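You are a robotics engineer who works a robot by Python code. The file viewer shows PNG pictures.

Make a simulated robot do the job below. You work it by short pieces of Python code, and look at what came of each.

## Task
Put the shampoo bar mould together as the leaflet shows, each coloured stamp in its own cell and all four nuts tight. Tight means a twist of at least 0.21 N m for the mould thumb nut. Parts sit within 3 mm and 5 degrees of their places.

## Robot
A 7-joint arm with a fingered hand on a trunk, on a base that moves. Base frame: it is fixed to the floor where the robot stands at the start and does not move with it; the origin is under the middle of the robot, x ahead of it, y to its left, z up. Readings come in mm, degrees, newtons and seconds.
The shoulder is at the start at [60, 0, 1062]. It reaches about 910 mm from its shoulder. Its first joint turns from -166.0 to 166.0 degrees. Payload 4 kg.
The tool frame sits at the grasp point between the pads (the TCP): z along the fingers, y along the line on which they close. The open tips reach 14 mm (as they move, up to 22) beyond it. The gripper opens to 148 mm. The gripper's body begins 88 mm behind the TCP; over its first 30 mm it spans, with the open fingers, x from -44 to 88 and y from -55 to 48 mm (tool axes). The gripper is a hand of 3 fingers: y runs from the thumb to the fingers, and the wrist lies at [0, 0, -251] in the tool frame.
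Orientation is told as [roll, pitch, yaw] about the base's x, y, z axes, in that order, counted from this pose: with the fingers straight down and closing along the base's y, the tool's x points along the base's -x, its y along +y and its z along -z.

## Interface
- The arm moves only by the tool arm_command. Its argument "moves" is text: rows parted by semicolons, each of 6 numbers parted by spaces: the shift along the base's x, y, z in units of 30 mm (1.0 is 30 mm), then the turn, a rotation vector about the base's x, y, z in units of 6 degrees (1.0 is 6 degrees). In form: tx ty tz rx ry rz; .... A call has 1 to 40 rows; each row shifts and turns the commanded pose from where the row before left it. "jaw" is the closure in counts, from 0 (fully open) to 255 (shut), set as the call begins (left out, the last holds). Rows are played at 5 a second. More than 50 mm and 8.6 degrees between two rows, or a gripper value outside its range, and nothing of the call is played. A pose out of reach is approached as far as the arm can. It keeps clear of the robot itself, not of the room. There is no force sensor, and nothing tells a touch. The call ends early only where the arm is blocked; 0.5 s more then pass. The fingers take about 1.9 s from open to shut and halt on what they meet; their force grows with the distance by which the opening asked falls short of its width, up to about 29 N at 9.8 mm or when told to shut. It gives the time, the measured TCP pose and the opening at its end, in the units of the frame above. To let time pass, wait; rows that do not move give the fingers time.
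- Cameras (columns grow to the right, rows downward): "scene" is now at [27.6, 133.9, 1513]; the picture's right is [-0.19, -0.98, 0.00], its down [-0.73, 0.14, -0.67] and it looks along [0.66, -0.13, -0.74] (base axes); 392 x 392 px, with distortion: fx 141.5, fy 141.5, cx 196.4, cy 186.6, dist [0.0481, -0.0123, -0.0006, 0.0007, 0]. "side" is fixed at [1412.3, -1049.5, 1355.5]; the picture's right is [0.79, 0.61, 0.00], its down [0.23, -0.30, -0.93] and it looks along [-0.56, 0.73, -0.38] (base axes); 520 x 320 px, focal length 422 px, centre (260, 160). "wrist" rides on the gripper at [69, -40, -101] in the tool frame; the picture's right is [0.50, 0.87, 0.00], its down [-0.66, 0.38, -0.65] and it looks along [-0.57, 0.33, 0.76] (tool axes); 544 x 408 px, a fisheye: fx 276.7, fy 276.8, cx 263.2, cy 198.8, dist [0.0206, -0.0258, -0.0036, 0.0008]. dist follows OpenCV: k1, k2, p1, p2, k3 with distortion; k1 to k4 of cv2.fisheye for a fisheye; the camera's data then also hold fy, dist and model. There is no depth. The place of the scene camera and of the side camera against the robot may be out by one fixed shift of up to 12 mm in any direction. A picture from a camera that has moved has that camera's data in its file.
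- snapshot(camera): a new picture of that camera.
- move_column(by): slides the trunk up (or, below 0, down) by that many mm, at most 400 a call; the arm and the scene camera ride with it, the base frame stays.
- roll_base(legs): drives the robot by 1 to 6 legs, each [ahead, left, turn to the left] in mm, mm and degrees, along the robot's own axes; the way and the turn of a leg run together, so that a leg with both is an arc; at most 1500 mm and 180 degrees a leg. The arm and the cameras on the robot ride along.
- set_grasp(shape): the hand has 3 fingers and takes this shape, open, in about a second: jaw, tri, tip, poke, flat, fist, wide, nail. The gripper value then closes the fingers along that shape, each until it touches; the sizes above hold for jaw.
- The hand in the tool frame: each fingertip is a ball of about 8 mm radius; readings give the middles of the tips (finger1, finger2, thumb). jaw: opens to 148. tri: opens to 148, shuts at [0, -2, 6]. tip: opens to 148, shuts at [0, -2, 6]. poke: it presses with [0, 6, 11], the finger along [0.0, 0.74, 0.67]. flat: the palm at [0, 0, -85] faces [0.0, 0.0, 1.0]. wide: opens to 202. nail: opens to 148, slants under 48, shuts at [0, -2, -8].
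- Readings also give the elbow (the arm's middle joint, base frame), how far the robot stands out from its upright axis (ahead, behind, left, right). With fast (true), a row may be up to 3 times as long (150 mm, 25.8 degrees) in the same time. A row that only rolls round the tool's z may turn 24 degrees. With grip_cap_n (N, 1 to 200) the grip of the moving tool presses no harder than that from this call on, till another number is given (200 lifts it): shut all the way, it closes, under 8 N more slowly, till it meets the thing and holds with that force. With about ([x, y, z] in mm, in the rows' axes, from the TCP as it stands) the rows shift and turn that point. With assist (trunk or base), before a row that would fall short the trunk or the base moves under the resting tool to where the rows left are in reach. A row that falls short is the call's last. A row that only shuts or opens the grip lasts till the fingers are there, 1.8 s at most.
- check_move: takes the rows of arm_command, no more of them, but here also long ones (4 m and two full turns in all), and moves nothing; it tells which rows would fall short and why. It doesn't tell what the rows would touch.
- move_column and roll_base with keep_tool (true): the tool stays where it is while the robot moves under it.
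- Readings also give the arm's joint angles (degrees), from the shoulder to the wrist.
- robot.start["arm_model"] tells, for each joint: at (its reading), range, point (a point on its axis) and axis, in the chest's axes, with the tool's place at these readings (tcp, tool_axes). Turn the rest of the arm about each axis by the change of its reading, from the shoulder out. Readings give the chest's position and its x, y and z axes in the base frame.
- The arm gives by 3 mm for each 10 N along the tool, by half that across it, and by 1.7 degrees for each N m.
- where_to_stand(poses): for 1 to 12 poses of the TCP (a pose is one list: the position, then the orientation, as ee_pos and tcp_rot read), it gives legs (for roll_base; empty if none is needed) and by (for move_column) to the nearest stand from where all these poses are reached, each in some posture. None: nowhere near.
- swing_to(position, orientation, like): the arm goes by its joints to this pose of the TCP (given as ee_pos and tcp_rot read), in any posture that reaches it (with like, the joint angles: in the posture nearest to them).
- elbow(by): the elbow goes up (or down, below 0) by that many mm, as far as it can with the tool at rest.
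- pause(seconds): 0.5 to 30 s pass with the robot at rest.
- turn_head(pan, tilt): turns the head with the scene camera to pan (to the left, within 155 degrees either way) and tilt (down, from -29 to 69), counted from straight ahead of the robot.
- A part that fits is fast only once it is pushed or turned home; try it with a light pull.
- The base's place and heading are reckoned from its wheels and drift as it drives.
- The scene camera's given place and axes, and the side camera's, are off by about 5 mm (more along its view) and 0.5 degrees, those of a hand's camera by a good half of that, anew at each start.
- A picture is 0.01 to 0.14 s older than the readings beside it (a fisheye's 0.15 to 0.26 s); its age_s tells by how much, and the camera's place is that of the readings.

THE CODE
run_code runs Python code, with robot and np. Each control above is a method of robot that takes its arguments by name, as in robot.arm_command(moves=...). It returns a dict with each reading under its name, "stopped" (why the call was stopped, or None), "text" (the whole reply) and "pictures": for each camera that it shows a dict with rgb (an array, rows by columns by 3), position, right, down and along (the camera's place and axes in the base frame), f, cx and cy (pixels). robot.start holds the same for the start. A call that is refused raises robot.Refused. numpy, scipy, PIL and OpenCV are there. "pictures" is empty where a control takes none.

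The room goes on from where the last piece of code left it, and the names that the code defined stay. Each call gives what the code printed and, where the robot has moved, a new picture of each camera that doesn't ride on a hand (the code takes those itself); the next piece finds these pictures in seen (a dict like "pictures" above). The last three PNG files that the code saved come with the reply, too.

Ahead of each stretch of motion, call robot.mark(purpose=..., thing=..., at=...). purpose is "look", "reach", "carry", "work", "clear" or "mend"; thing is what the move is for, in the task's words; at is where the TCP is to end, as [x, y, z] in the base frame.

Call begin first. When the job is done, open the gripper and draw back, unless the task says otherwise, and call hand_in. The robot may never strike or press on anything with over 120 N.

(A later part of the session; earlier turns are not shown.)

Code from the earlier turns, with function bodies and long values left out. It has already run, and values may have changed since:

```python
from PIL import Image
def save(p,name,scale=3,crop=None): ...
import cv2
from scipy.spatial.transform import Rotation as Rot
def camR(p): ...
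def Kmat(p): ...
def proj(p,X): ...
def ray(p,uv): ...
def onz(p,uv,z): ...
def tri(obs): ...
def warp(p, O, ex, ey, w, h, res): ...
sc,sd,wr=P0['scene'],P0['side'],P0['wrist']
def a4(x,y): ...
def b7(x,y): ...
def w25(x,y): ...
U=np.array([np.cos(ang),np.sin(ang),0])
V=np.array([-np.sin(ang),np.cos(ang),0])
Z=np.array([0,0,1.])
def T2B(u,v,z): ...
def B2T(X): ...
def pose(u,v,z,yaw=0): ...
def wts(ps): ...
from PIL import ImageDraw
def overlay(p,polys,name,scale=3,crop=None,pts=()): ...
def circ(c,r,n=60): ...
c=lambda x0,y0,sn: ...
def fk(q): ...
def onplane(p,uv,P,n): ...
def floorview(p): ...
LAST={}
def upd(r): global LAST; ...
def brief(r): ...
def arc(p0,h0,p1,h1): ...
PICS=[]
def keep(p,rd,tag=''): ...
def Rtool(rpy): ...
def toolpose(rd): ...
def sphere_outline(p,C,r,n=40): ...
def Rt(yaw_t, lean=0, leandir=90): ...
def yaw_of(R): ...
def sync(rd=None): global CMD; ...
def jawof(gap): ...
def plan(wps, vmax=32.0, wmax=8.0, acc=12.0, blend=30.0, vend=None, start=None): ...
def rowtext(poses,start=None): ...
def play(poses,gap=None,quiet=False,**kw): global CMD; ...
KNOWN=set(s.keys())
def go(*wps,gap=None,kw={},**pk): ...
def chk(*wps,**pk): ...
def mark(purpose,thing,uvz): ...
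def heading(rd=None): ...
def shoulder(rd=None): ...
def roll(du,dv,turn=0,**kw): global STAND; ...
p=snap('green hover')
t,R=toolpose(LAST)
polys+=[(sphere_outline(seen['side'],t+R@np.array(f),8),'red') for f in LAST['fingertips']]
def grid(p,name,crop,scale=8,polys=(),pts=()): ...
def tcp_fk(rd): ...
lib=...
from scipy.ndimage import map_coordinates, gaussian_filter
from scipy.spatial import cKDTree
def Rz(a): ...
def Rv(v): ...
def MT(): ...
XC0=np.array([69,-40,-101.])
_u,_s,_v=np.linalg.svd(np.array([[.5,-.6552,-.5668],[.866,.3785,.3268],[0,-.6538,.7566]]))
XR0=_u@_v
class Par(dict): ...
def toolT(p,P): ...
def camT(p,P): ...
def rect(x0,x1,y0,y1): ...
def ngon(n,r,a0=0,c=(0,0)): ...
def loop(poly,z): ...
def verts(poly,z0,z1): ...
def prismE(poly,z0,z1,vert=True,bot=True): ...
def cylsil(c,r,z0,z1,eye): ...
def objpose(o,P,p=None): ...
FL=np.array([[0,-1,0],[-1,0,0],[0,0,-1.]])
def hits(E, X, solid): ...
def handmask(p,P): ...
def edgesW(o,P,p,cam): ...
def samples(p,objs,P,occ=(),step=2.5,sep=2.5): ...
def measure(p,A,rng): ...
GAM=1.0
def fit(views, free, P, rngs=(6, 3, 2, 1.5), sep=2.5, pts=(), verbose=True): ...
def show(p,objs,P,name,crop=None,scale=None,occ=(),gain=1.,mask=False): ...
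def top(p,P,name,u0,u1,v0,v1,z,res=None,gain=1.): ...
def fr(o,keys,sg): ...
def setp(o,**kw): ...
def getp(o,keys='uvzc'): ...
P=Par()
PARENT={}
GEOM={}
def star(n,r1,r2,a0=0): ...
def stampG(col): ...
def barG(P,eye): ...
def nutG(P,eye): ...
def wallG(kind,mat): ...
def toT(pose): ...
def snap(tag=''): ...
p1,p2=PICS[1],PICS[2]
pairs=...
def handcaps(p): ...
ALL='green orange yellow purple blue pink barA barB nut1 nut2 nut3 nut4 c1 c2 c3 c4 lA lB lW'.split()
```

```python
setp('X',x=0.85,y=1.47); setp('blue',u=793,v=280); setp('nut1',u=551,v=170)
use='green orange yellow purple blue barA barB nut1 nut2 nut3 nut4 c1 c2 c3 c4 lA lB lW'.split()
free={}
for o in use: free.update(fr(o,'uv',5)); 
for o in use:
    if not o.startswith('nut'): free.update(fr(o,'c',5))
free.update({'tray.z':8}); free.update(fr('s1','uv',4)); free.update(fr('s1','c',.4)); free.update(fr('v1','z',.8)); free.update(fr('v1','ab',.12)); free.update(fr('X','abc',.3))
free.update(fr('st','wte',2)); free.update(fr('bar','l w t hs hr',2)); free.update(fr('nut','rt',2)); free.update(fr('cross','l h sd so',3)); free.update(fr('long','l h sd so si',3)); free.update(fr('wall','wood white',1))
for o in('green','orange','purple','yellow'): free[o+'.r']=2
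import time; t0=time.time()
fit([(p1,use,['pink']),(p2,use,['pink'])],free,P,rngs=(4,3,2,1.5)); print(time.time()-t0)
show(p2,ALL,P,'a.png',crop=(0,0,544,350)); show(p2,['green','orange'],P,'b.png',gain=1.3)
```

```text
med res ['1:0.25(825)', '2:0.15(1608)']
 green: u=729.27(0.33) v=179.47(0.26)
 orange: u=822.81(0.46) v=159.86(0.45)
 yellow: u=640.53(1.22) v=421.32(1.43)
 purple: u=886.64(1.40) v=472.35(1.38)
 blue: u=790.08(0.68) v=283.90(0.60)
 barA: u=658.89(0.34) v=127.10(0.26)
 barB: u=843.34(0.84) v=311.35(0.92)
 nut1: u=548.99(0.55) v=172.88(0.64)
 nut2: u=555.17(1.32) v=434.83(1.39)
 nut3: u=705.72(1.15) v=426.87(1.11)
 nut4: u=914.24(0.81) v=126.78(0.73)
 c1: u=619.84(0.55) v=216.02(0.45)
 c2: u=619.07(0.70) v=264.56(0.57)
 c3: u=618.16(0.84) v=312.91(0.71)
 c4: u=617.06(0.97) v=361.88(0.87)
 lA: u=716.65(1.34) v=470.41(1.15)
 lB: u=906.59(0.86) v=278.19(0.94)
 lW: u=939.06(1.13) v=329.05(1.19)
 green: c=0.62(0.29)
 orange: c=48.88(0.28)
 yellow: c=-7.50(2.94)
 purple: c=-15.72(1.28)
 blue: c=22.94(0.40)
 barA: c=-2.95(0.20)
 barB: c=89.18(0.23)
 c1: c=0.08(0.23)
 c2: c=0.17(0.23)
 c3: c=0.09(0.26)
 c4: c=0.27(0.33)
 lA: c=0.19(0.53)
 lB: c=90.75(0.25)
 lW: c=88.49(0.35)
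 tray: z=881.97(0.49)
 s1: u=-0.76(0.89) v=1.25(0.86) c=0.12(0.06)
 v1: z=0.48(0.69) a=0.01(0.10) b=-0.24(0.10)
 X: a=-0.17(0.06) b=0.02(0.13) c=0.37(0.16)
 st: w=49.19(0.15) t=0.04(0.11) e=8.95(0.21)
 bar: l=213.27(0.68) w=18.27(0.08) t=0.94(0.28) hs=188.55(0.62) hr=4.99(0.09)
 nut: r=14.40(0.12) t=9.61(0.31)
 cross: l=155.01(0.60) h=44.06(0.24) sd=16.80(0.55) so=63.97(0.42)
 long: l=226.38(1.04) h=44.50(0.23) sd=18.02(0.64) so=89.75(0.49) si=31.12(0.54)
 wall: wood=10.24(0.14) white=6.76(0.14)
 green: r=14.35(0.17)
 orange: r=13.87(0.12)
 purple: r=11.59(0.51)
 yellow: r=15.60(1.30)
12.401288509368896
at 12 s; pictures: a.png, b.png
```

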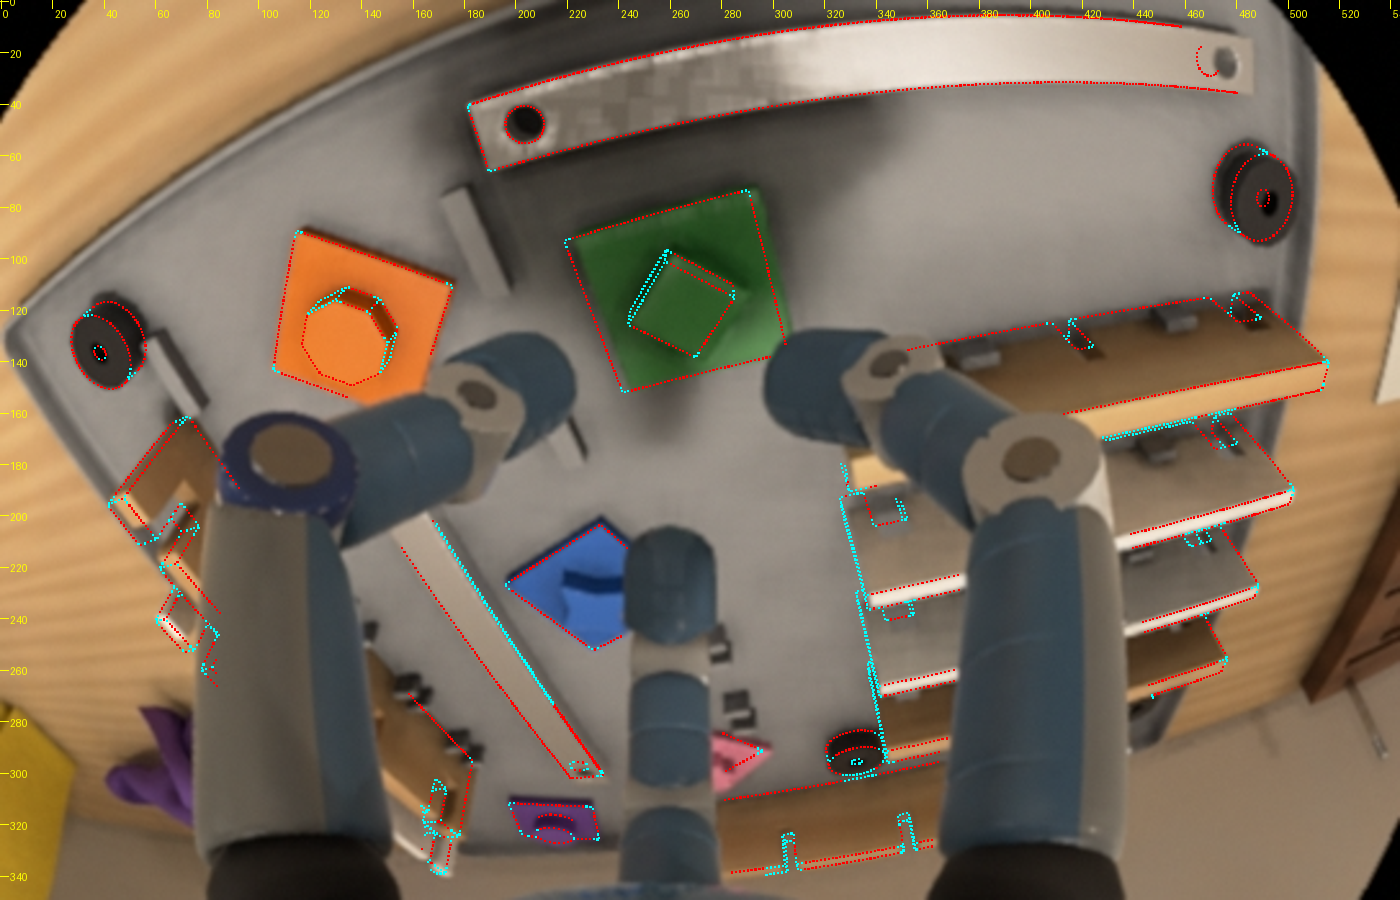

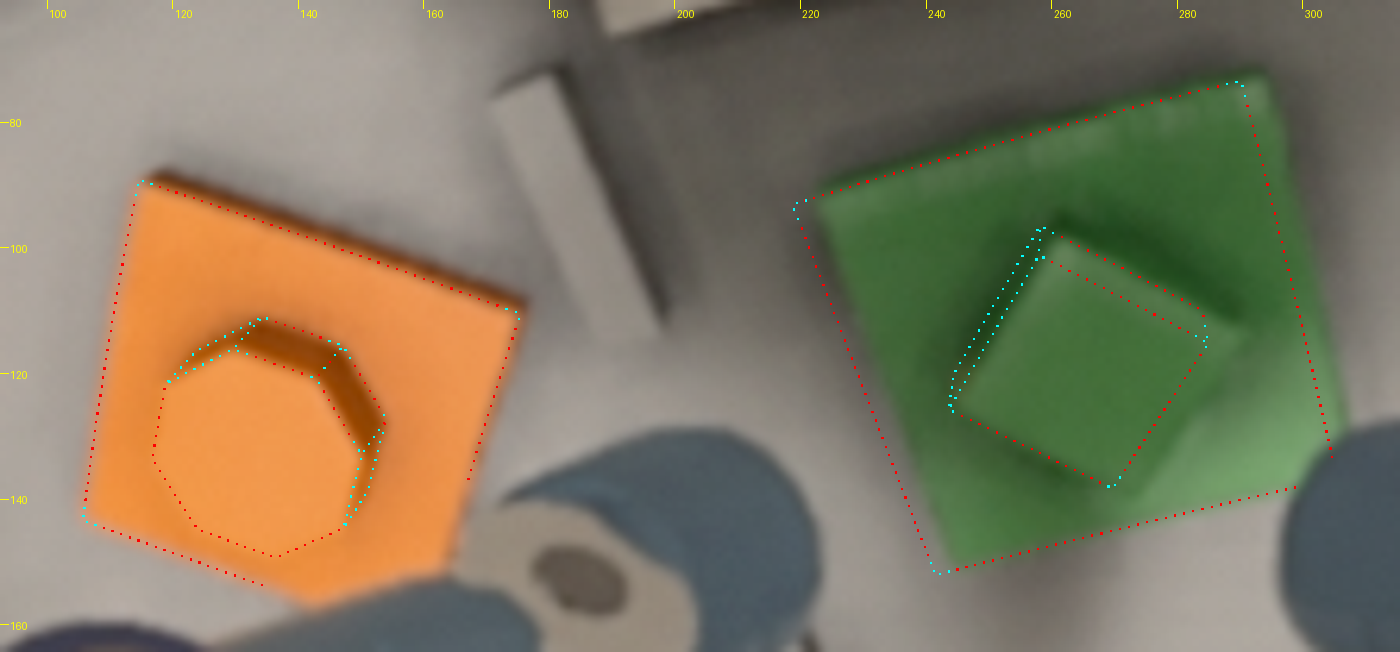

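```python
def gradimgs(p):
    if 'G' not in p:
        a=gaussian_filter(np.sqrt(p['rgb'].astype(float)/255),(.6,.6,0)); gy,gx=np.gradient(a,axis=(0,1))
        p['G']=[(gx*gx).sum(2),(gx*gy).sum(2),(gy*gy).sum(2)]
    return p['G']
def search(p,o,P,du=6,dc=4,occ=(),st=1.,objs=None,verbose=True):
    objs=objs or [o]
    allo,A,k=samples(p,objs,P,occ,sep=0); A=A[k]
    if len(A)<10: return
    cam=camT(p,P); G=gradimgs(p); X=np.zeros((len(A),3))
    for oi in np.unique(A[:,0]).astype(int):
        E=edgesW(allo[oi],P,p,cam); kk=A[:,0]==oi; ix=A[kk,1].astype(int); X[kk]=E[ix,0]+A[kk,2:3]*(E[ix,1]-E[ix,0])
    n=np.stack([-A[:,6],A[:,5]],1); t,R=objpose(o,P,p); best=(-1,)
    ds=np.arange(-du,du+.01,st); D=np.array([[a,b,0] for a in ds for b in ds])
    for c_ in (np.linspace(-dc,dc,9) if dc else [0]):
        Y=((X-t)@Rz(c_).T+t)[None]+D[:,None]; uv=proj(cam,Y.reshape(-1,3))
        g=[map_coordinates(x,[uv[:,1],uv[:,0]],order=1).reshape(len(D),-1) for x in G]
        e=np.sqrt(np.maximum(g[0]*n[:,0]**2+2*g[1]*n[:,0]*n[:,1]+g[2]*n[:,1]**2,0)); sc_=(e/(e+.04)).mean(1); i=sc_.argmax()
        if sc_[i]>best[0]: best=(sc_[i],D[i],c_)
    d=best[1]
    if PARENT.get(o)=='tool': d=(toolT(p,P)[1]@FL).T@d
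    elif PARENT.get(o) not in(None,'tray'): d=objpose(PARENT[o],P,p)[1].T@d
    P[o+'.u']+=d[0]; P[o+'.v']+=d[1]; P[o+'.c']+=best[2]
    if verbose: print('search',o,round(best[0],2),best[1][:2],best[2])
_hm=handmask
exec(lib[lib.index('def handmask'):lib.index('def edgesW')].replace('>272','>298'))
for q in PICS: q.pop('mask',None)
setp('tray',z=878.5); setp('st',w=48,t=4,e=10); setp('bar',l=212,w=18,t=8,hs=188,hr=4.3); setp('nut',r=15,t=12); setp('green',r=16); setp('wall',wood=10,white=6)
setp('cross',l=160,h=46,sd=23,so=64); setp('long',l=226,h=46,sd=23,so=94,si=31); setp('X',a=0,b=0,c=0); setp('v1',a=0,b=0,z=0)
for o in 'green orange purple blue barA barB nut1 nut3 nut4 c1 c2 c3 c4 lA lB'.split(): search(p2,o,P,4,0 if o[0] in 'nc' else 2 if o[:3]=='bar' or o[0]=='l' else 4,occ=ALL)
free.update(fr('st','te',.3)); free.update(fr('bar','t',.3)); free.update(fr('nut','t',1))
fit([(p1,use,['pink']),(p2,use,['pink'])],free,P,rngs=(2,1.5,1.2,1.2))
show(p2,ALL,P,'a.png',crop=(0,0,544,350)); show(p2,['green','orange'],P,'b.png',gain=1.3); show(p1,ALL,P,'c.png',crop=(0,0,280,240))
```

```text
search green 0.51 [-3. -1.] 1.0
search orange 0.66 [ 0. -1.] 0.0
search purple 0.65 [-3. -3.] 0.0
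search blue 0.73 [-1. -2.] 1.0
search barA 0.77 [-1. -1.] 0.5
search barB 0.52 [-4.  0.] 0.5
search nut1 0.68 [-3.  0.] 0
search nut3 0.69 [-2.  0.] 0
search nut4 0.72 [2. 0.] 0
search c1 0.58 [-2.  0.] 0
search c2 0.56 [-3.  0.] 0
search c3 0.52 [-3.  0.] 0
search c4 0.59 [-2. -1.] 0
search lA 0.5 [-1.  2.] 0.5
search lB 0.55 [-2.  0.] 1.5
med res ['1:0.20(663)', '2:0.15(1439)']
 green: u=725.98(0.32) v=177.90(0.27)
 orange: u=820.46(0.46) v=158.94(0.45)
 yellow: u=638.55(1.28) v=417.68(1.49)
 purple: u=881.40(1.39) v=464.77(1.34)
 blue: u=787.78(0.68) v=280.47(0.59)
 barA: u=656.95(0.31) v=125.84(0.26)
 barB: u=837.29(0.82) v=308.16(0.99)
 nut1: u=546.90(0.57) v=172.93(0.63)
 nut2: u=553.86(1.30) v=431.75(1.40)
 nut3: u=704.55(1.14) v=422.66(1.15)
 nut4: u=911.43(0.77) v=126.57(0.73)
 c1: u=617.60(0.52) v=216.61(0.47)
 c2: u=616.58(0.65) v=265.33(0.58)
 c3: u=616.13(0.81) v=313.89(0.73)
 c4: u=614.91(1.01) v=362.89(0.88)
 lA: u=715.45(1.31) v=472.29(1.16)
 lB: u=904.73(0.87) v=280.59(0.91)
 lW: u=940.52(1.11) v=330.27(1.14)
 green: c=0.09(0.38)
 orange: c=48.97(0.32)
 yellow: c=-6.60(2.78)
 purple: c=-15.24(1.40)
 blue: c=23.07(0.47)
 barA: c=-2.73(0.20)
 barB: c=89.72(0.22)
 c1: c=0.32(0.23)
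 c2: c=0.29(0.24)
 c3: c=0.24(0.28)
 c4: c=0.34(0.34)
 lA: c=-0.07(0.56)
 lB: c=90.76(0.23)
 lW: c=87.31(0.29)
 tray: z=879.99(0.48)
 s1: u=-1.58(0.87) v=3.63(0.87) c=0.01(0.06)
 v1: z=-0.02(0.69) a=0.01(0.09) b=-0.12(0.10)
 X: a=-0.00(0.06) b=0.17(0.13) c=0.25(0.16)
 st: w=48.57(0.18) t=4.57(0.16) e=9.61(0.17)
 bar: l=212.64(0.63) w=17.63(0.11) t=9.00(0.20) hs=188.76(0.56) hr=4.81(0.09)
 nut: r=14.38(0.10) t=13.19(0.23)
 cross: l=155.41(0.52) h=44.54(0.25) sd=23.36(0.37) so=64.57(0.29)
 long: l=231.45(0.86) h=44.59(0.21) sd=22.97(0.41) so=96.45(0.41) si=31.37(0.41)
 wall: wood=10.34(0.13) white=6.74(0.14)
 green: r=16.04(0.13)
 orange: r=13.51(0.14)
 purple: r=13.01(0.44)
 yellow: r=15.36(1.41)
at 12 s; pictures: a.png, b.png, c.png
```

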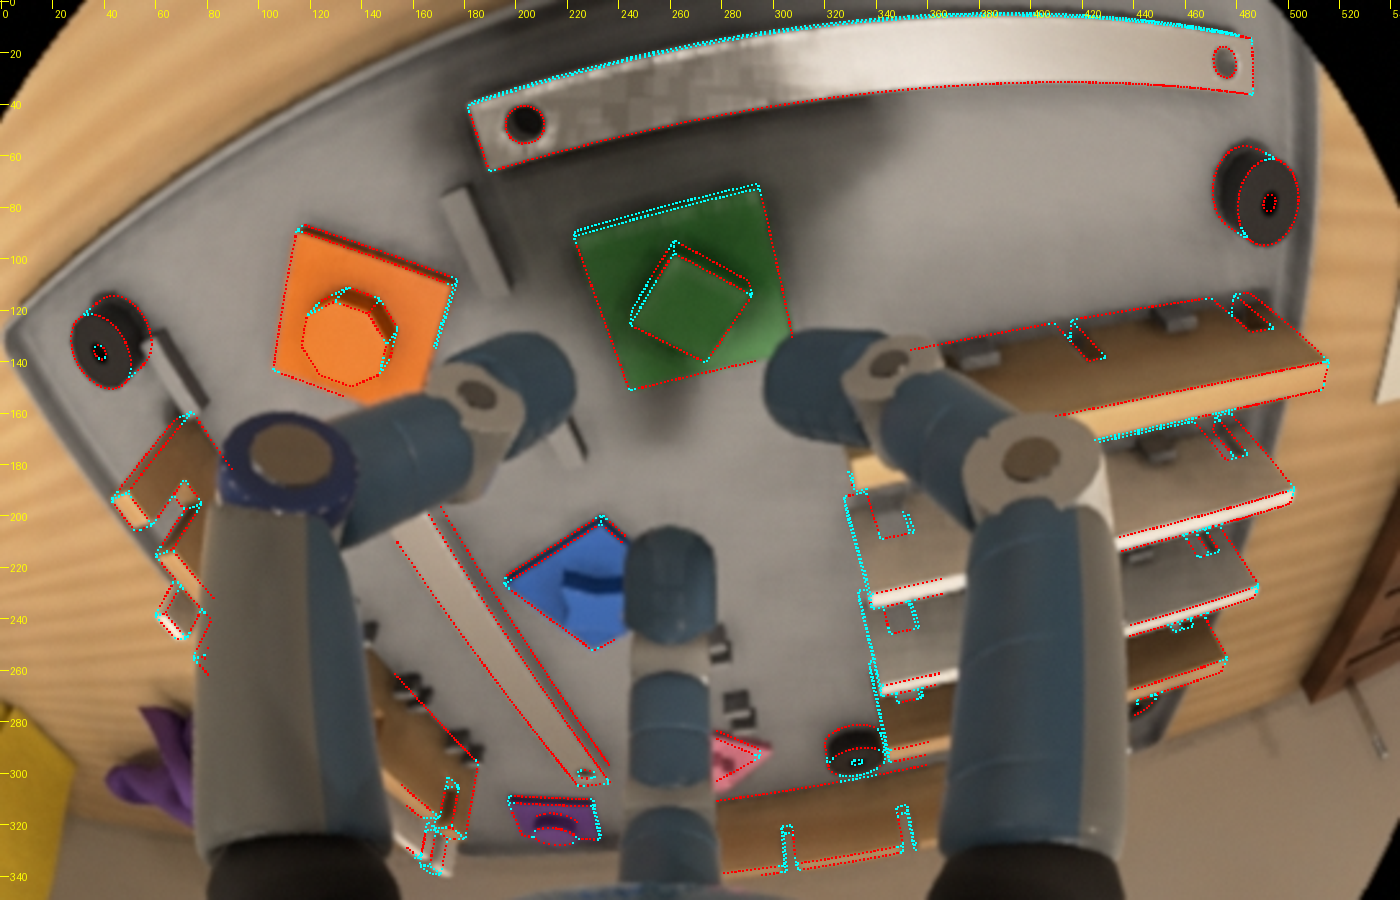

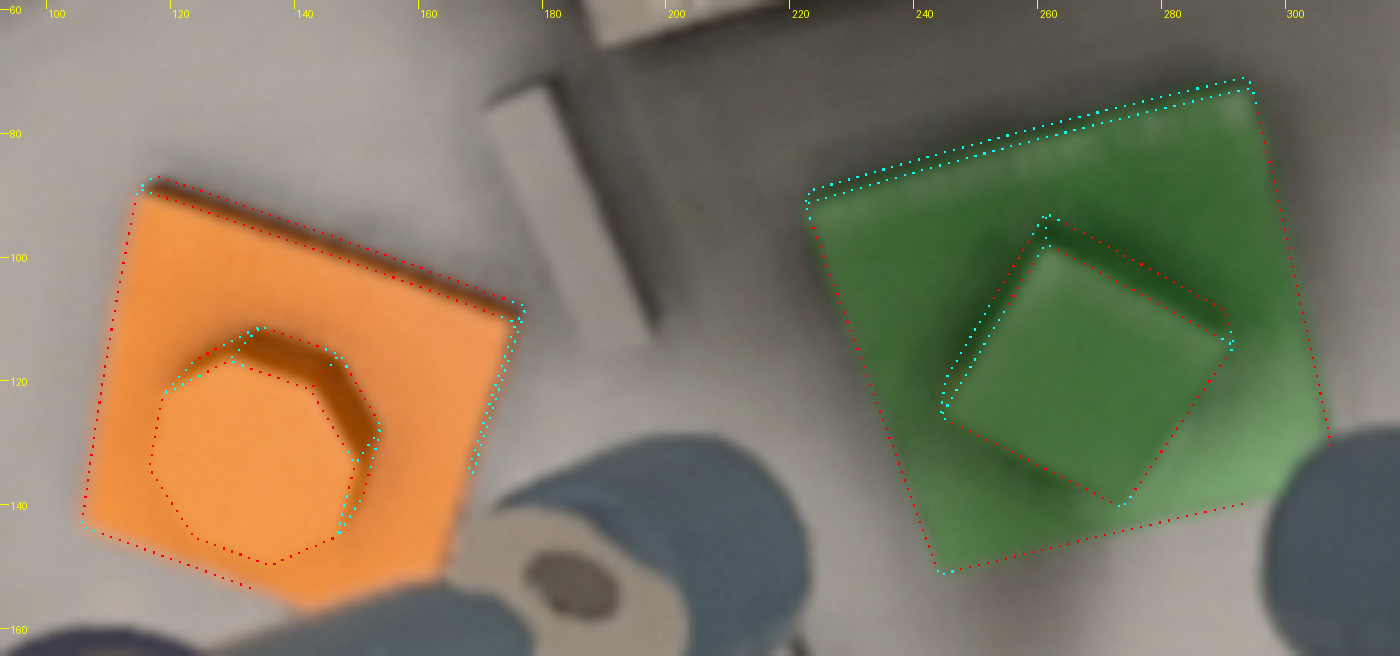

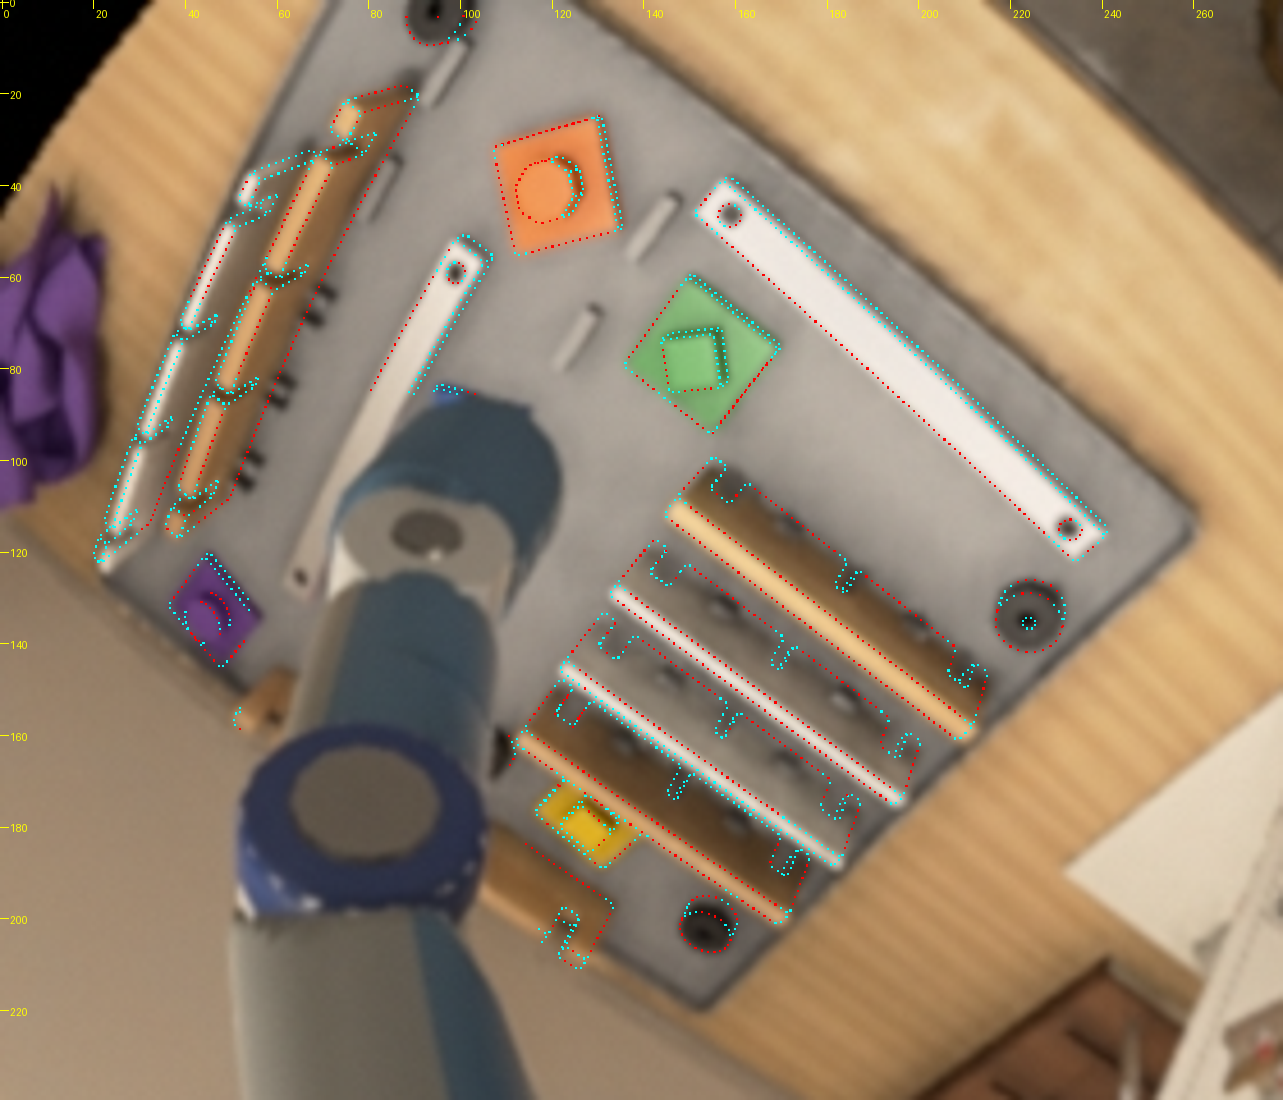

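```python
mark('reach','green stamp',(726,177.9,898.5))
r=go((726,177.9,925,-45),(726,177.9,903,-45),vend=5)
p3=snap('green low'); print(r['fingertips'])
def dev(p):
    rd=p['rd']; c0=p['T'][0]
    return 'ee',(B2T(rd['ee_pos'])-c0).round(1),'cam',(B2T(p['position']-p['cmd'][1]@XC0)-c0).round(1),'fk',(B2T(tcp_fk(p['rdfull'])[0])-c0).round(1)
print(dev(p3))
show(p3,ALL,P,'a.png',crop=(0,0,544,350)); show(p3,['green'],P,'b.png',gain=1.4)
```

```text
t 13.6 cmd [726.  177.9 903. ] yaw -45.0 err [0.6 1.8 6.6] [ 1.2  -0.49  0.11] gap 42.4 q [36.7, 41.8, -27.3, 103.2, 28.6, 40.7, -108.9]  
[[24.7, 13.4, 5.6], [-22.8, 13.3, 3.6], [-0.2, -29.6, 6.9]]
('ee', array([0.6, 1.8, 6.6]), 'cam', array([1.5, 1.8, 5.9]), 'fk', array([1.4, 2. , 7.3]))
at 14 s; pictures: scene, side, a.png, b.png
```

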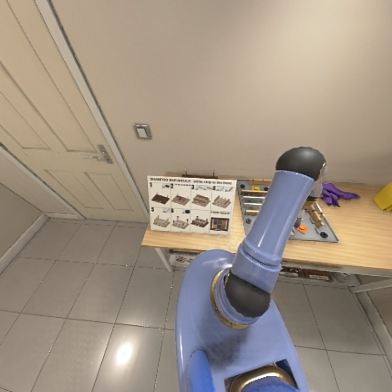

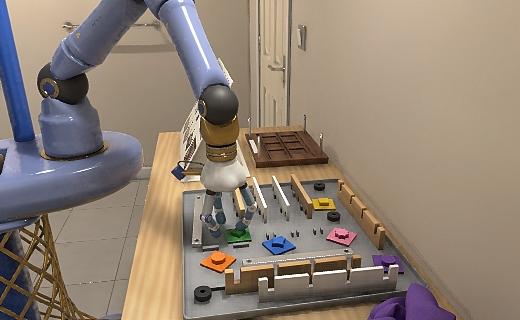

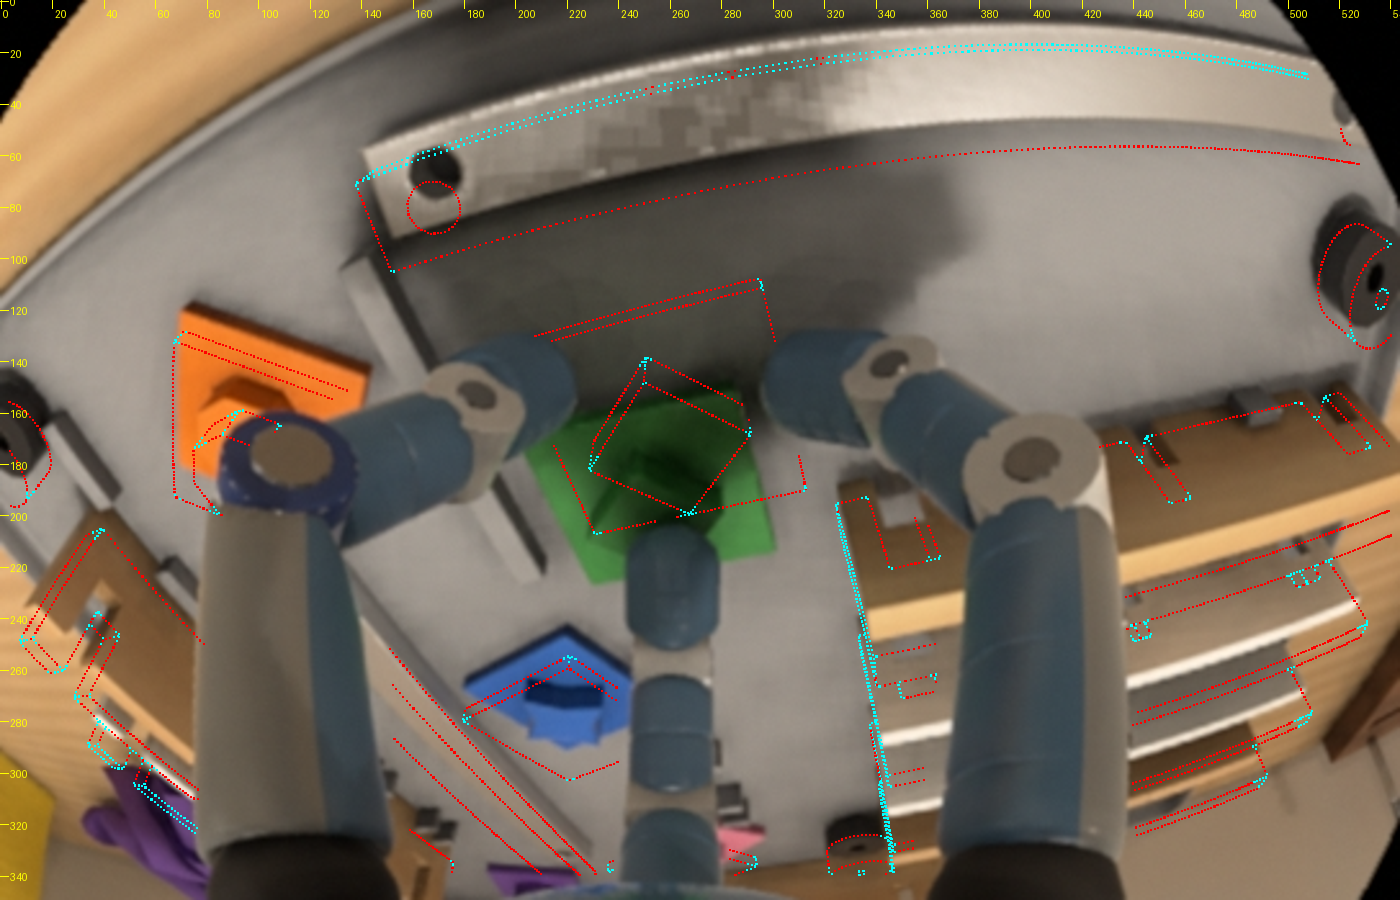

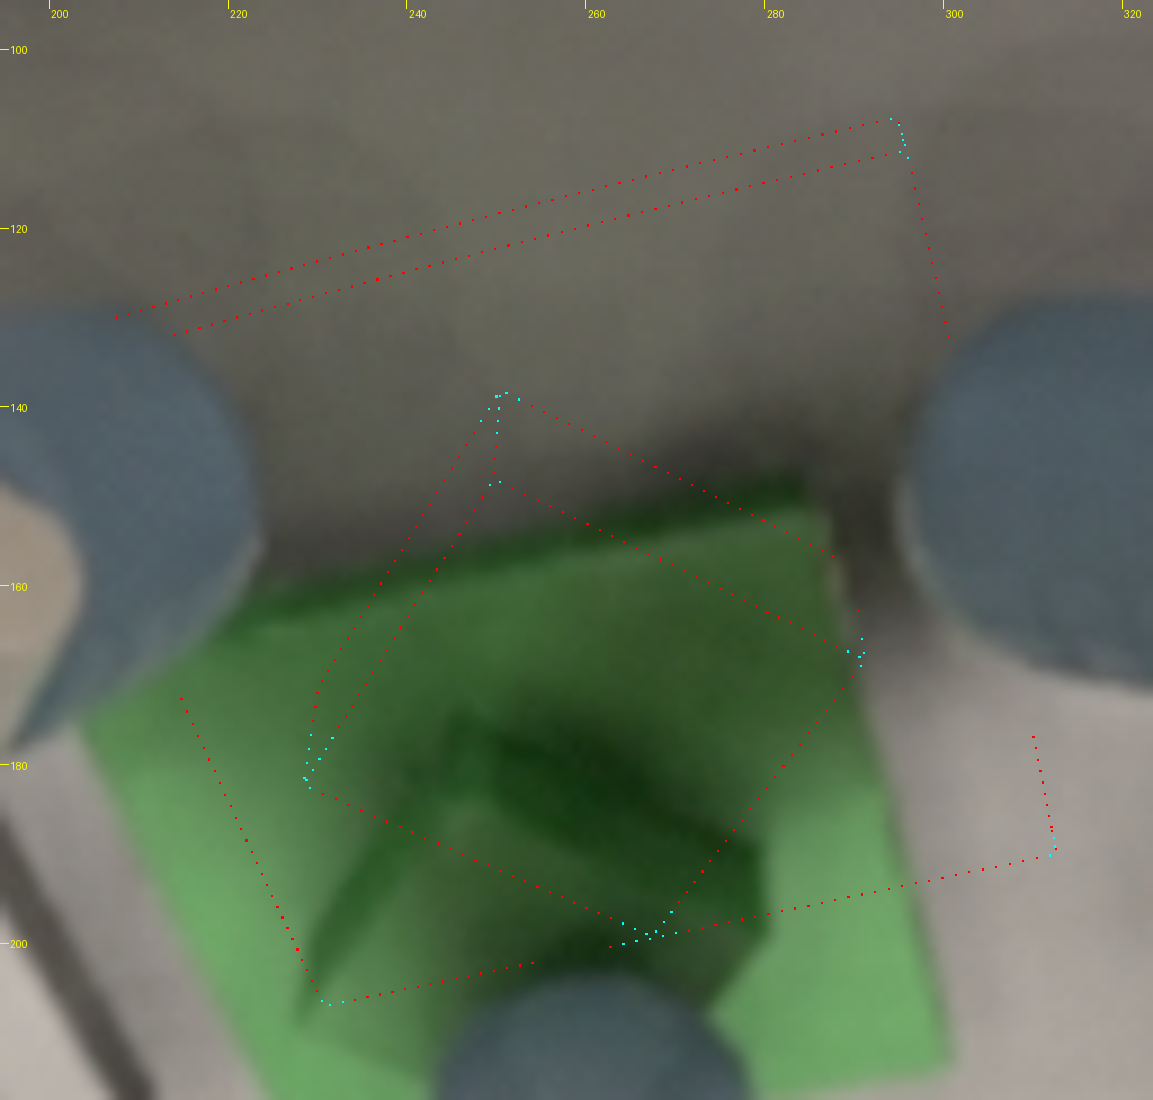

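```python
sd3=seen['side']
a=Image.fromarray(sd['rgb']).crop((180,170,300,280)).resize((720,660),Image.BICUBIC); b=Image.fromarray(sd3['rgb']).crop((180,170,300,280)).resize((720,660),Image.BICUBIC)
Image.fromarray(np.hstack([a,b])).save('a.png')
p4=snap('green low again'); print(dev(p4)); save(p4,'b.png',2.5)
print(rowtext(plan([(T2B(726,177.9,925),Rt(-45)),(T2B(726,177.9,903),Rt(-45))],vend=5,start=p2['cmd'] if 'cmd' in p2 else None),start=p2['cmd']))
print(r['text'])
```

```text
('ee', array([0.6, 1.8, 6.6]), 'cam', array([1.5, 1.8, 5.9]), 'fk', array([1.4, 2. , 7.3]))
-0.03623 0.01591 -0.21787 0.00000 0.00000 0.00000; -0.08799 0.03864 -0.52911 0.00000 0.00000 0.00000; -0.05938 0.02608 -0.48184 0.00000 0.00000 0.00000; -0.01041 0.00457 -0.35485 0.00000 0.00000 0.00000; 0.00000 0.00000 -0.22407 0.00000 0.00000 0.00000; 0.00000 0.00000 -0.09226 0.00000 0.00000 0.00000
t: 13.6
ee_pos: [891.0, -482.6, 909.6]
tcp_rot: [0.5, -1.2, 2.1]
finger_gap: 42.4
shape: jaw
fingertips: [[24.7, 13.4, 5.6], [-22.8, 13.3, 3.6], [-0.2, -29.6, 6.9]]
joint angles: [36.7, 41.8, -27.3, 103.2, 28.6, 40.7, -108.9]
elbow: [651.4, -436.8, 1381.3]
joints allow a turn about the tool's z of: [310.0, -130.0]
trunk travel left (down, up): [-586.0, 4.0]
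robot x, y, heading: [393.1, -582.9, 62.8]
stands out: [379.0, 301.0, 325.0, 444.0]
chest position: [394.1, -584.3, 1151.0]
chest axes: [[0.4543, 0.8908, 0.0005], [-0.8908, 0.4543, -0.0007], [-0.0009, -0.0001, 1.0]]
head pan, tilt: [-11.0, 47.9]
at 14 s; pictures: a.png, b.png
```

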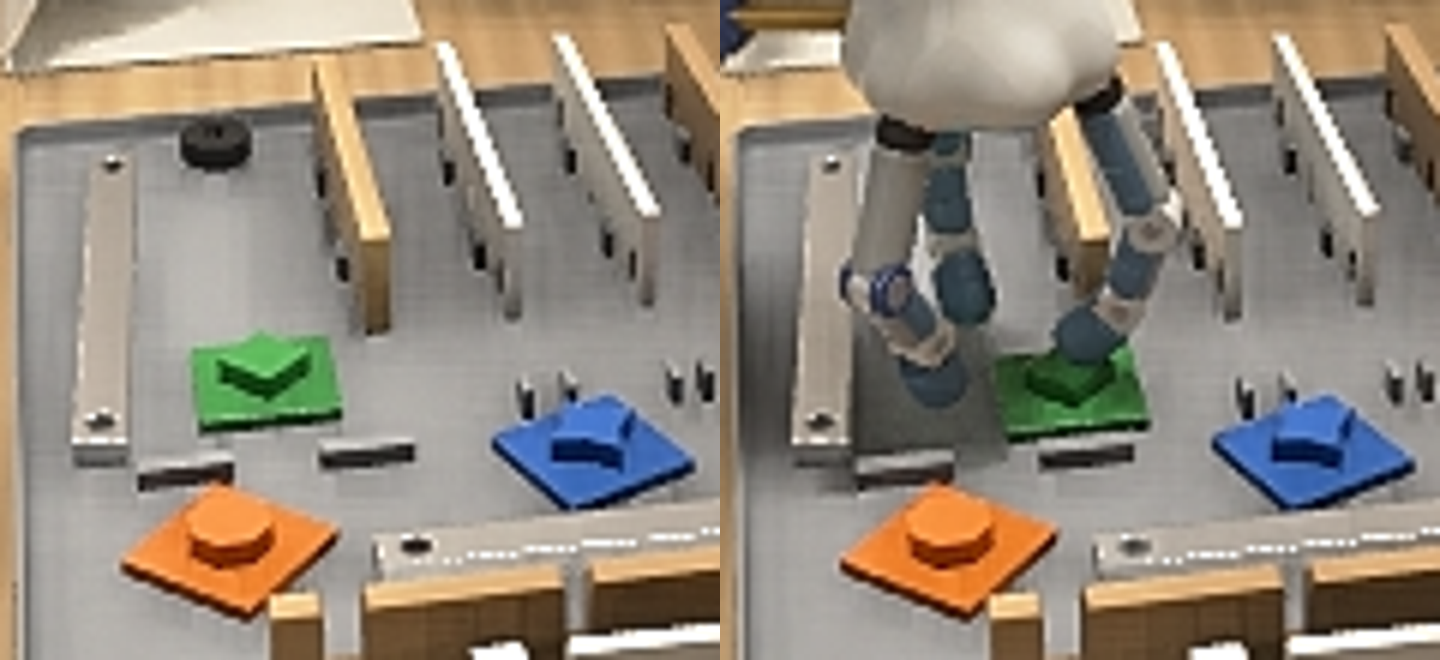

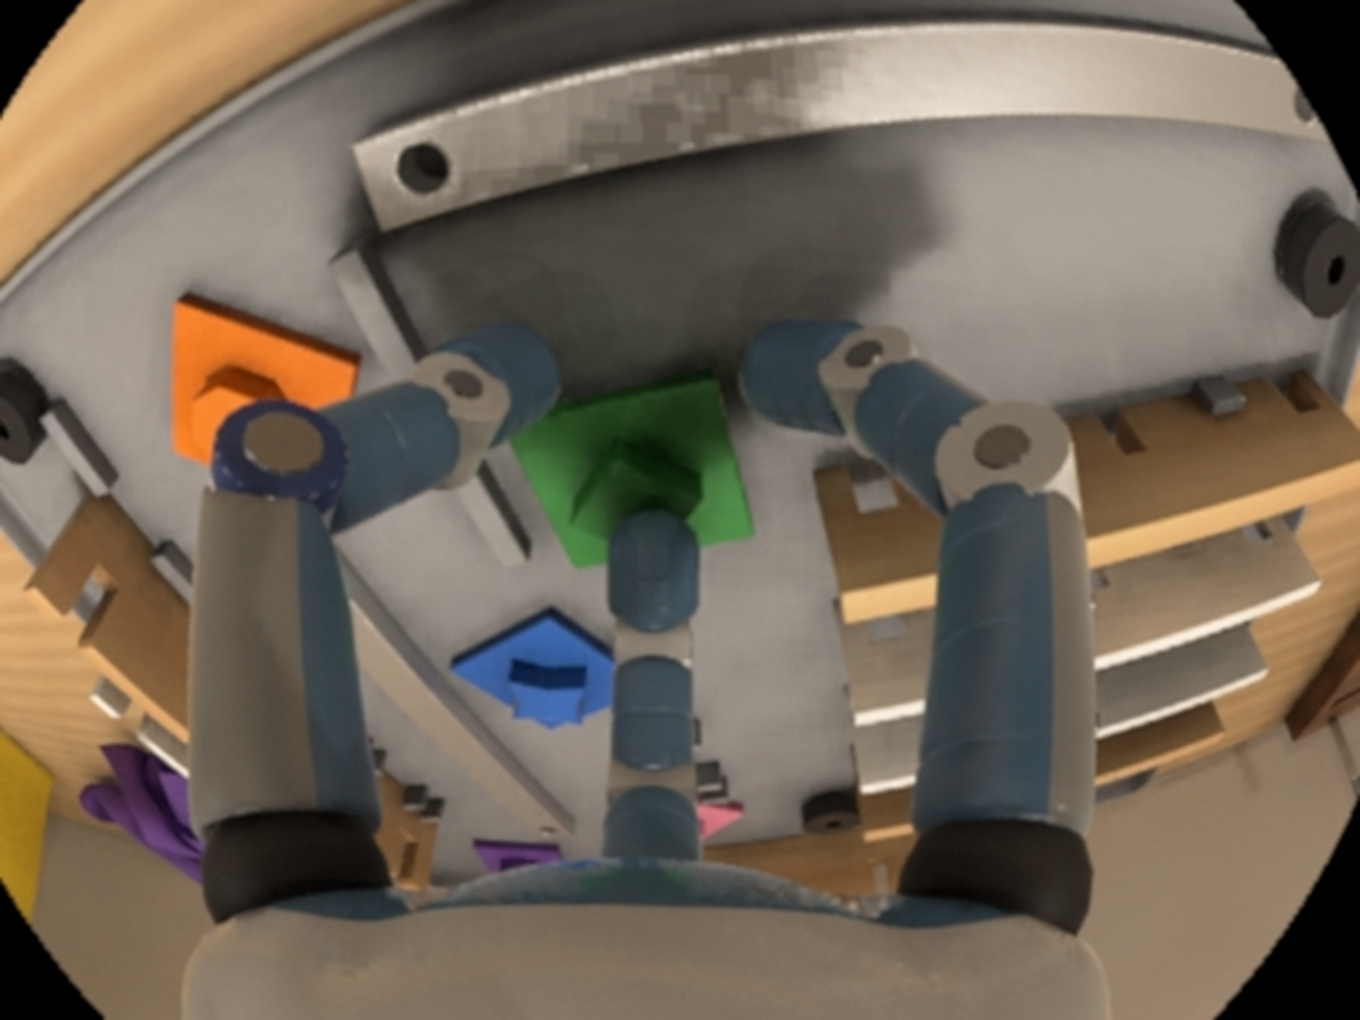

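```python
setp('v3',u=0,v=2.5,z=5.5,a=1.2,b=-.49,c=.11)
st=[o for o in use if o!='green']
fit([(p3,['barA','orange','blue','nut1','c1','c2','c3','barB'],st)],{**fr('v3','uvz',3),**fr('v3','abc',.5)},P,rngs=(8,4,2,1.5))
PARENT['green0']='tray'; GEOM['green0']=GEOM['green']; setp('green0',u=P['green.u'],v=P['green.v'],c=P['green.c'])
setp('green',u=735,v=204); search(p3,'green',P,8,8)
fit([(p3,['green'],[])],fr('green','uvc',3),P,rngs=(3,2,1.5))
show(p3,ALL,P,'a.png',crop=(0,0,544,350)); show(p3,['green'],P,'b.png',gain=1.4)
```

```text
med res ['3:0.27(960)']
 v3: u=0.27(0.07) v=3.86(0.03) z=7.27(0.06) a=1.12(0.03) b=-0.22(0.02) c=0.11(0.02)
search green 0.54 [1. 2.] 0.0
med res ['3:0.30(152)']
 green: u=736.52(0.07) v=206.48(0.07) c=0.57(0.24)
at 14 s; pictures: a.png, b.png
```

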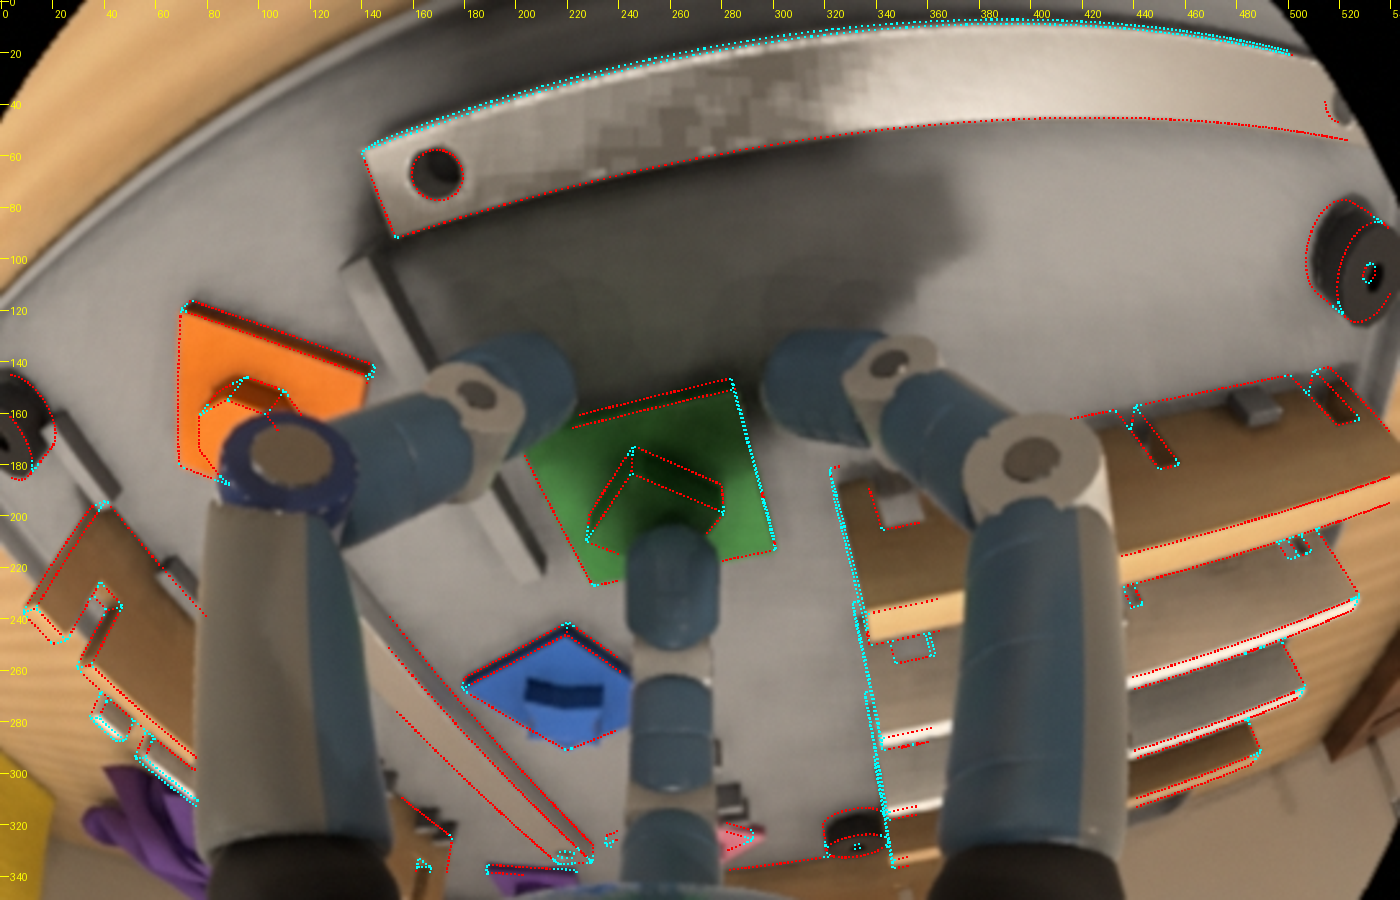

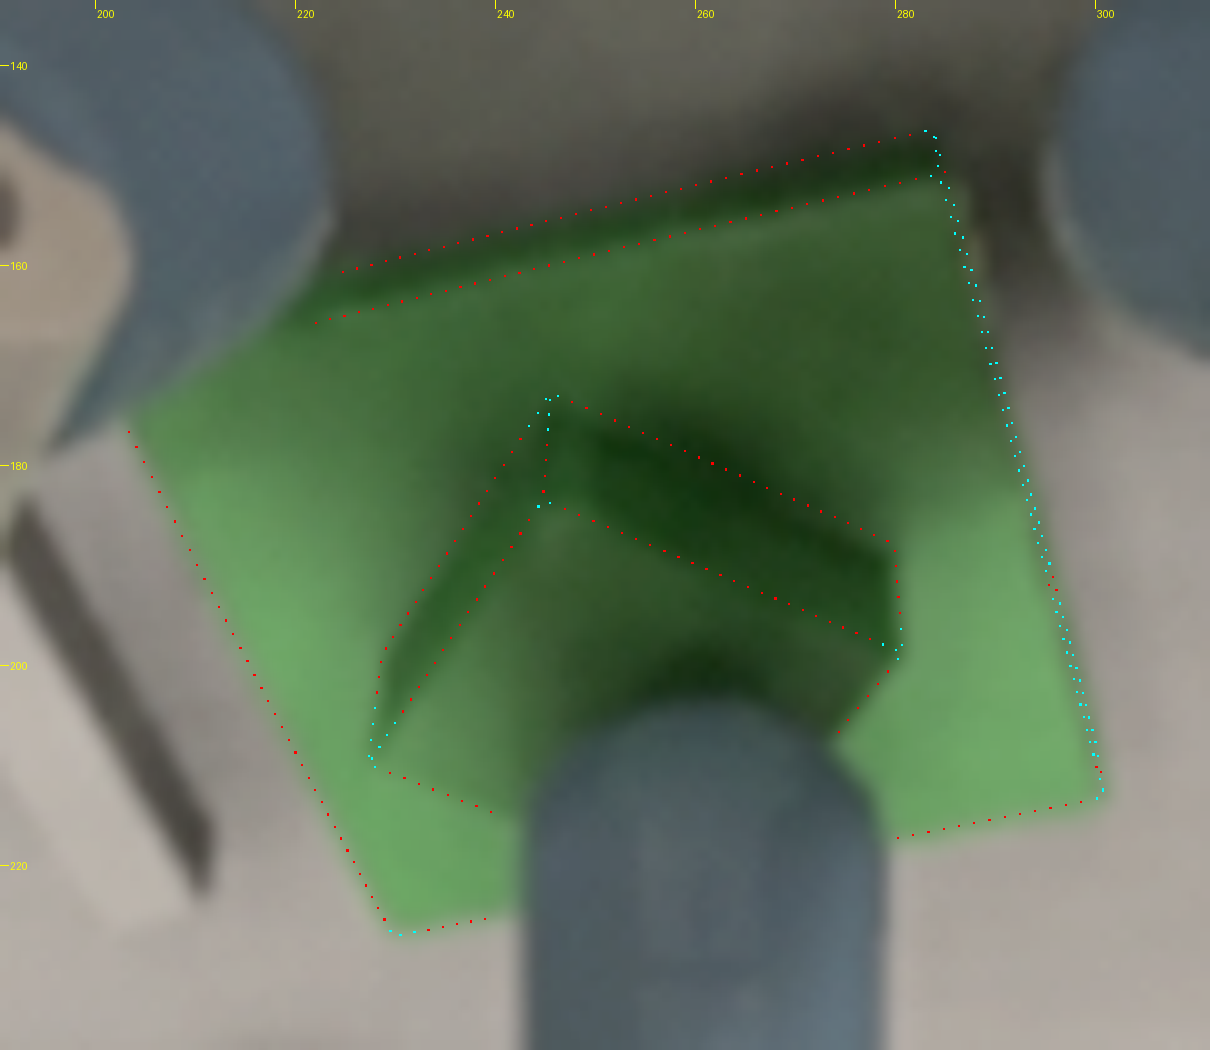

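```python
P['X.z']=-2.5; P['tray.z']+=2.5
mark('mend','green stamp',(736.5,206.5,904.5))
r=go((726,178,924,-45),(736.5,206.5,924,-45),(736.5,206.5,904.5,-45),vmax=14,acc=9,vend=4,blend=8)
p5=snap('green low 2'); print(r['fingertips'],dev(p5))
show(p5,ALL,P,'a.png',crop=(0,0,544,350)); show(p5,['green'],P,'b.png',gain=1.4)
```

```text
t 15.7 cmd [736.5 206.5 904.5] yaw -45.0 err [1.2 0.4 0.3] [ 0.07 -0.21 -0.1 ] gap 40.5 q [36.8, 46.3, -27.0, 95.2, 27.5, 45.1, -105.2]  
[[24.7, 13.4, 5.6], [-25.0, 14.4, 5.4], [-0.2, -27.8, 6.1]] ('ee', array([1.2, 0.4, 0.3]), 'cam', array([2. , 2.1, 0.6]), 'fk', array([1.9, 0.1, 0.6]))
at 16 s; pictures: scene, side, a.png, b.png
```

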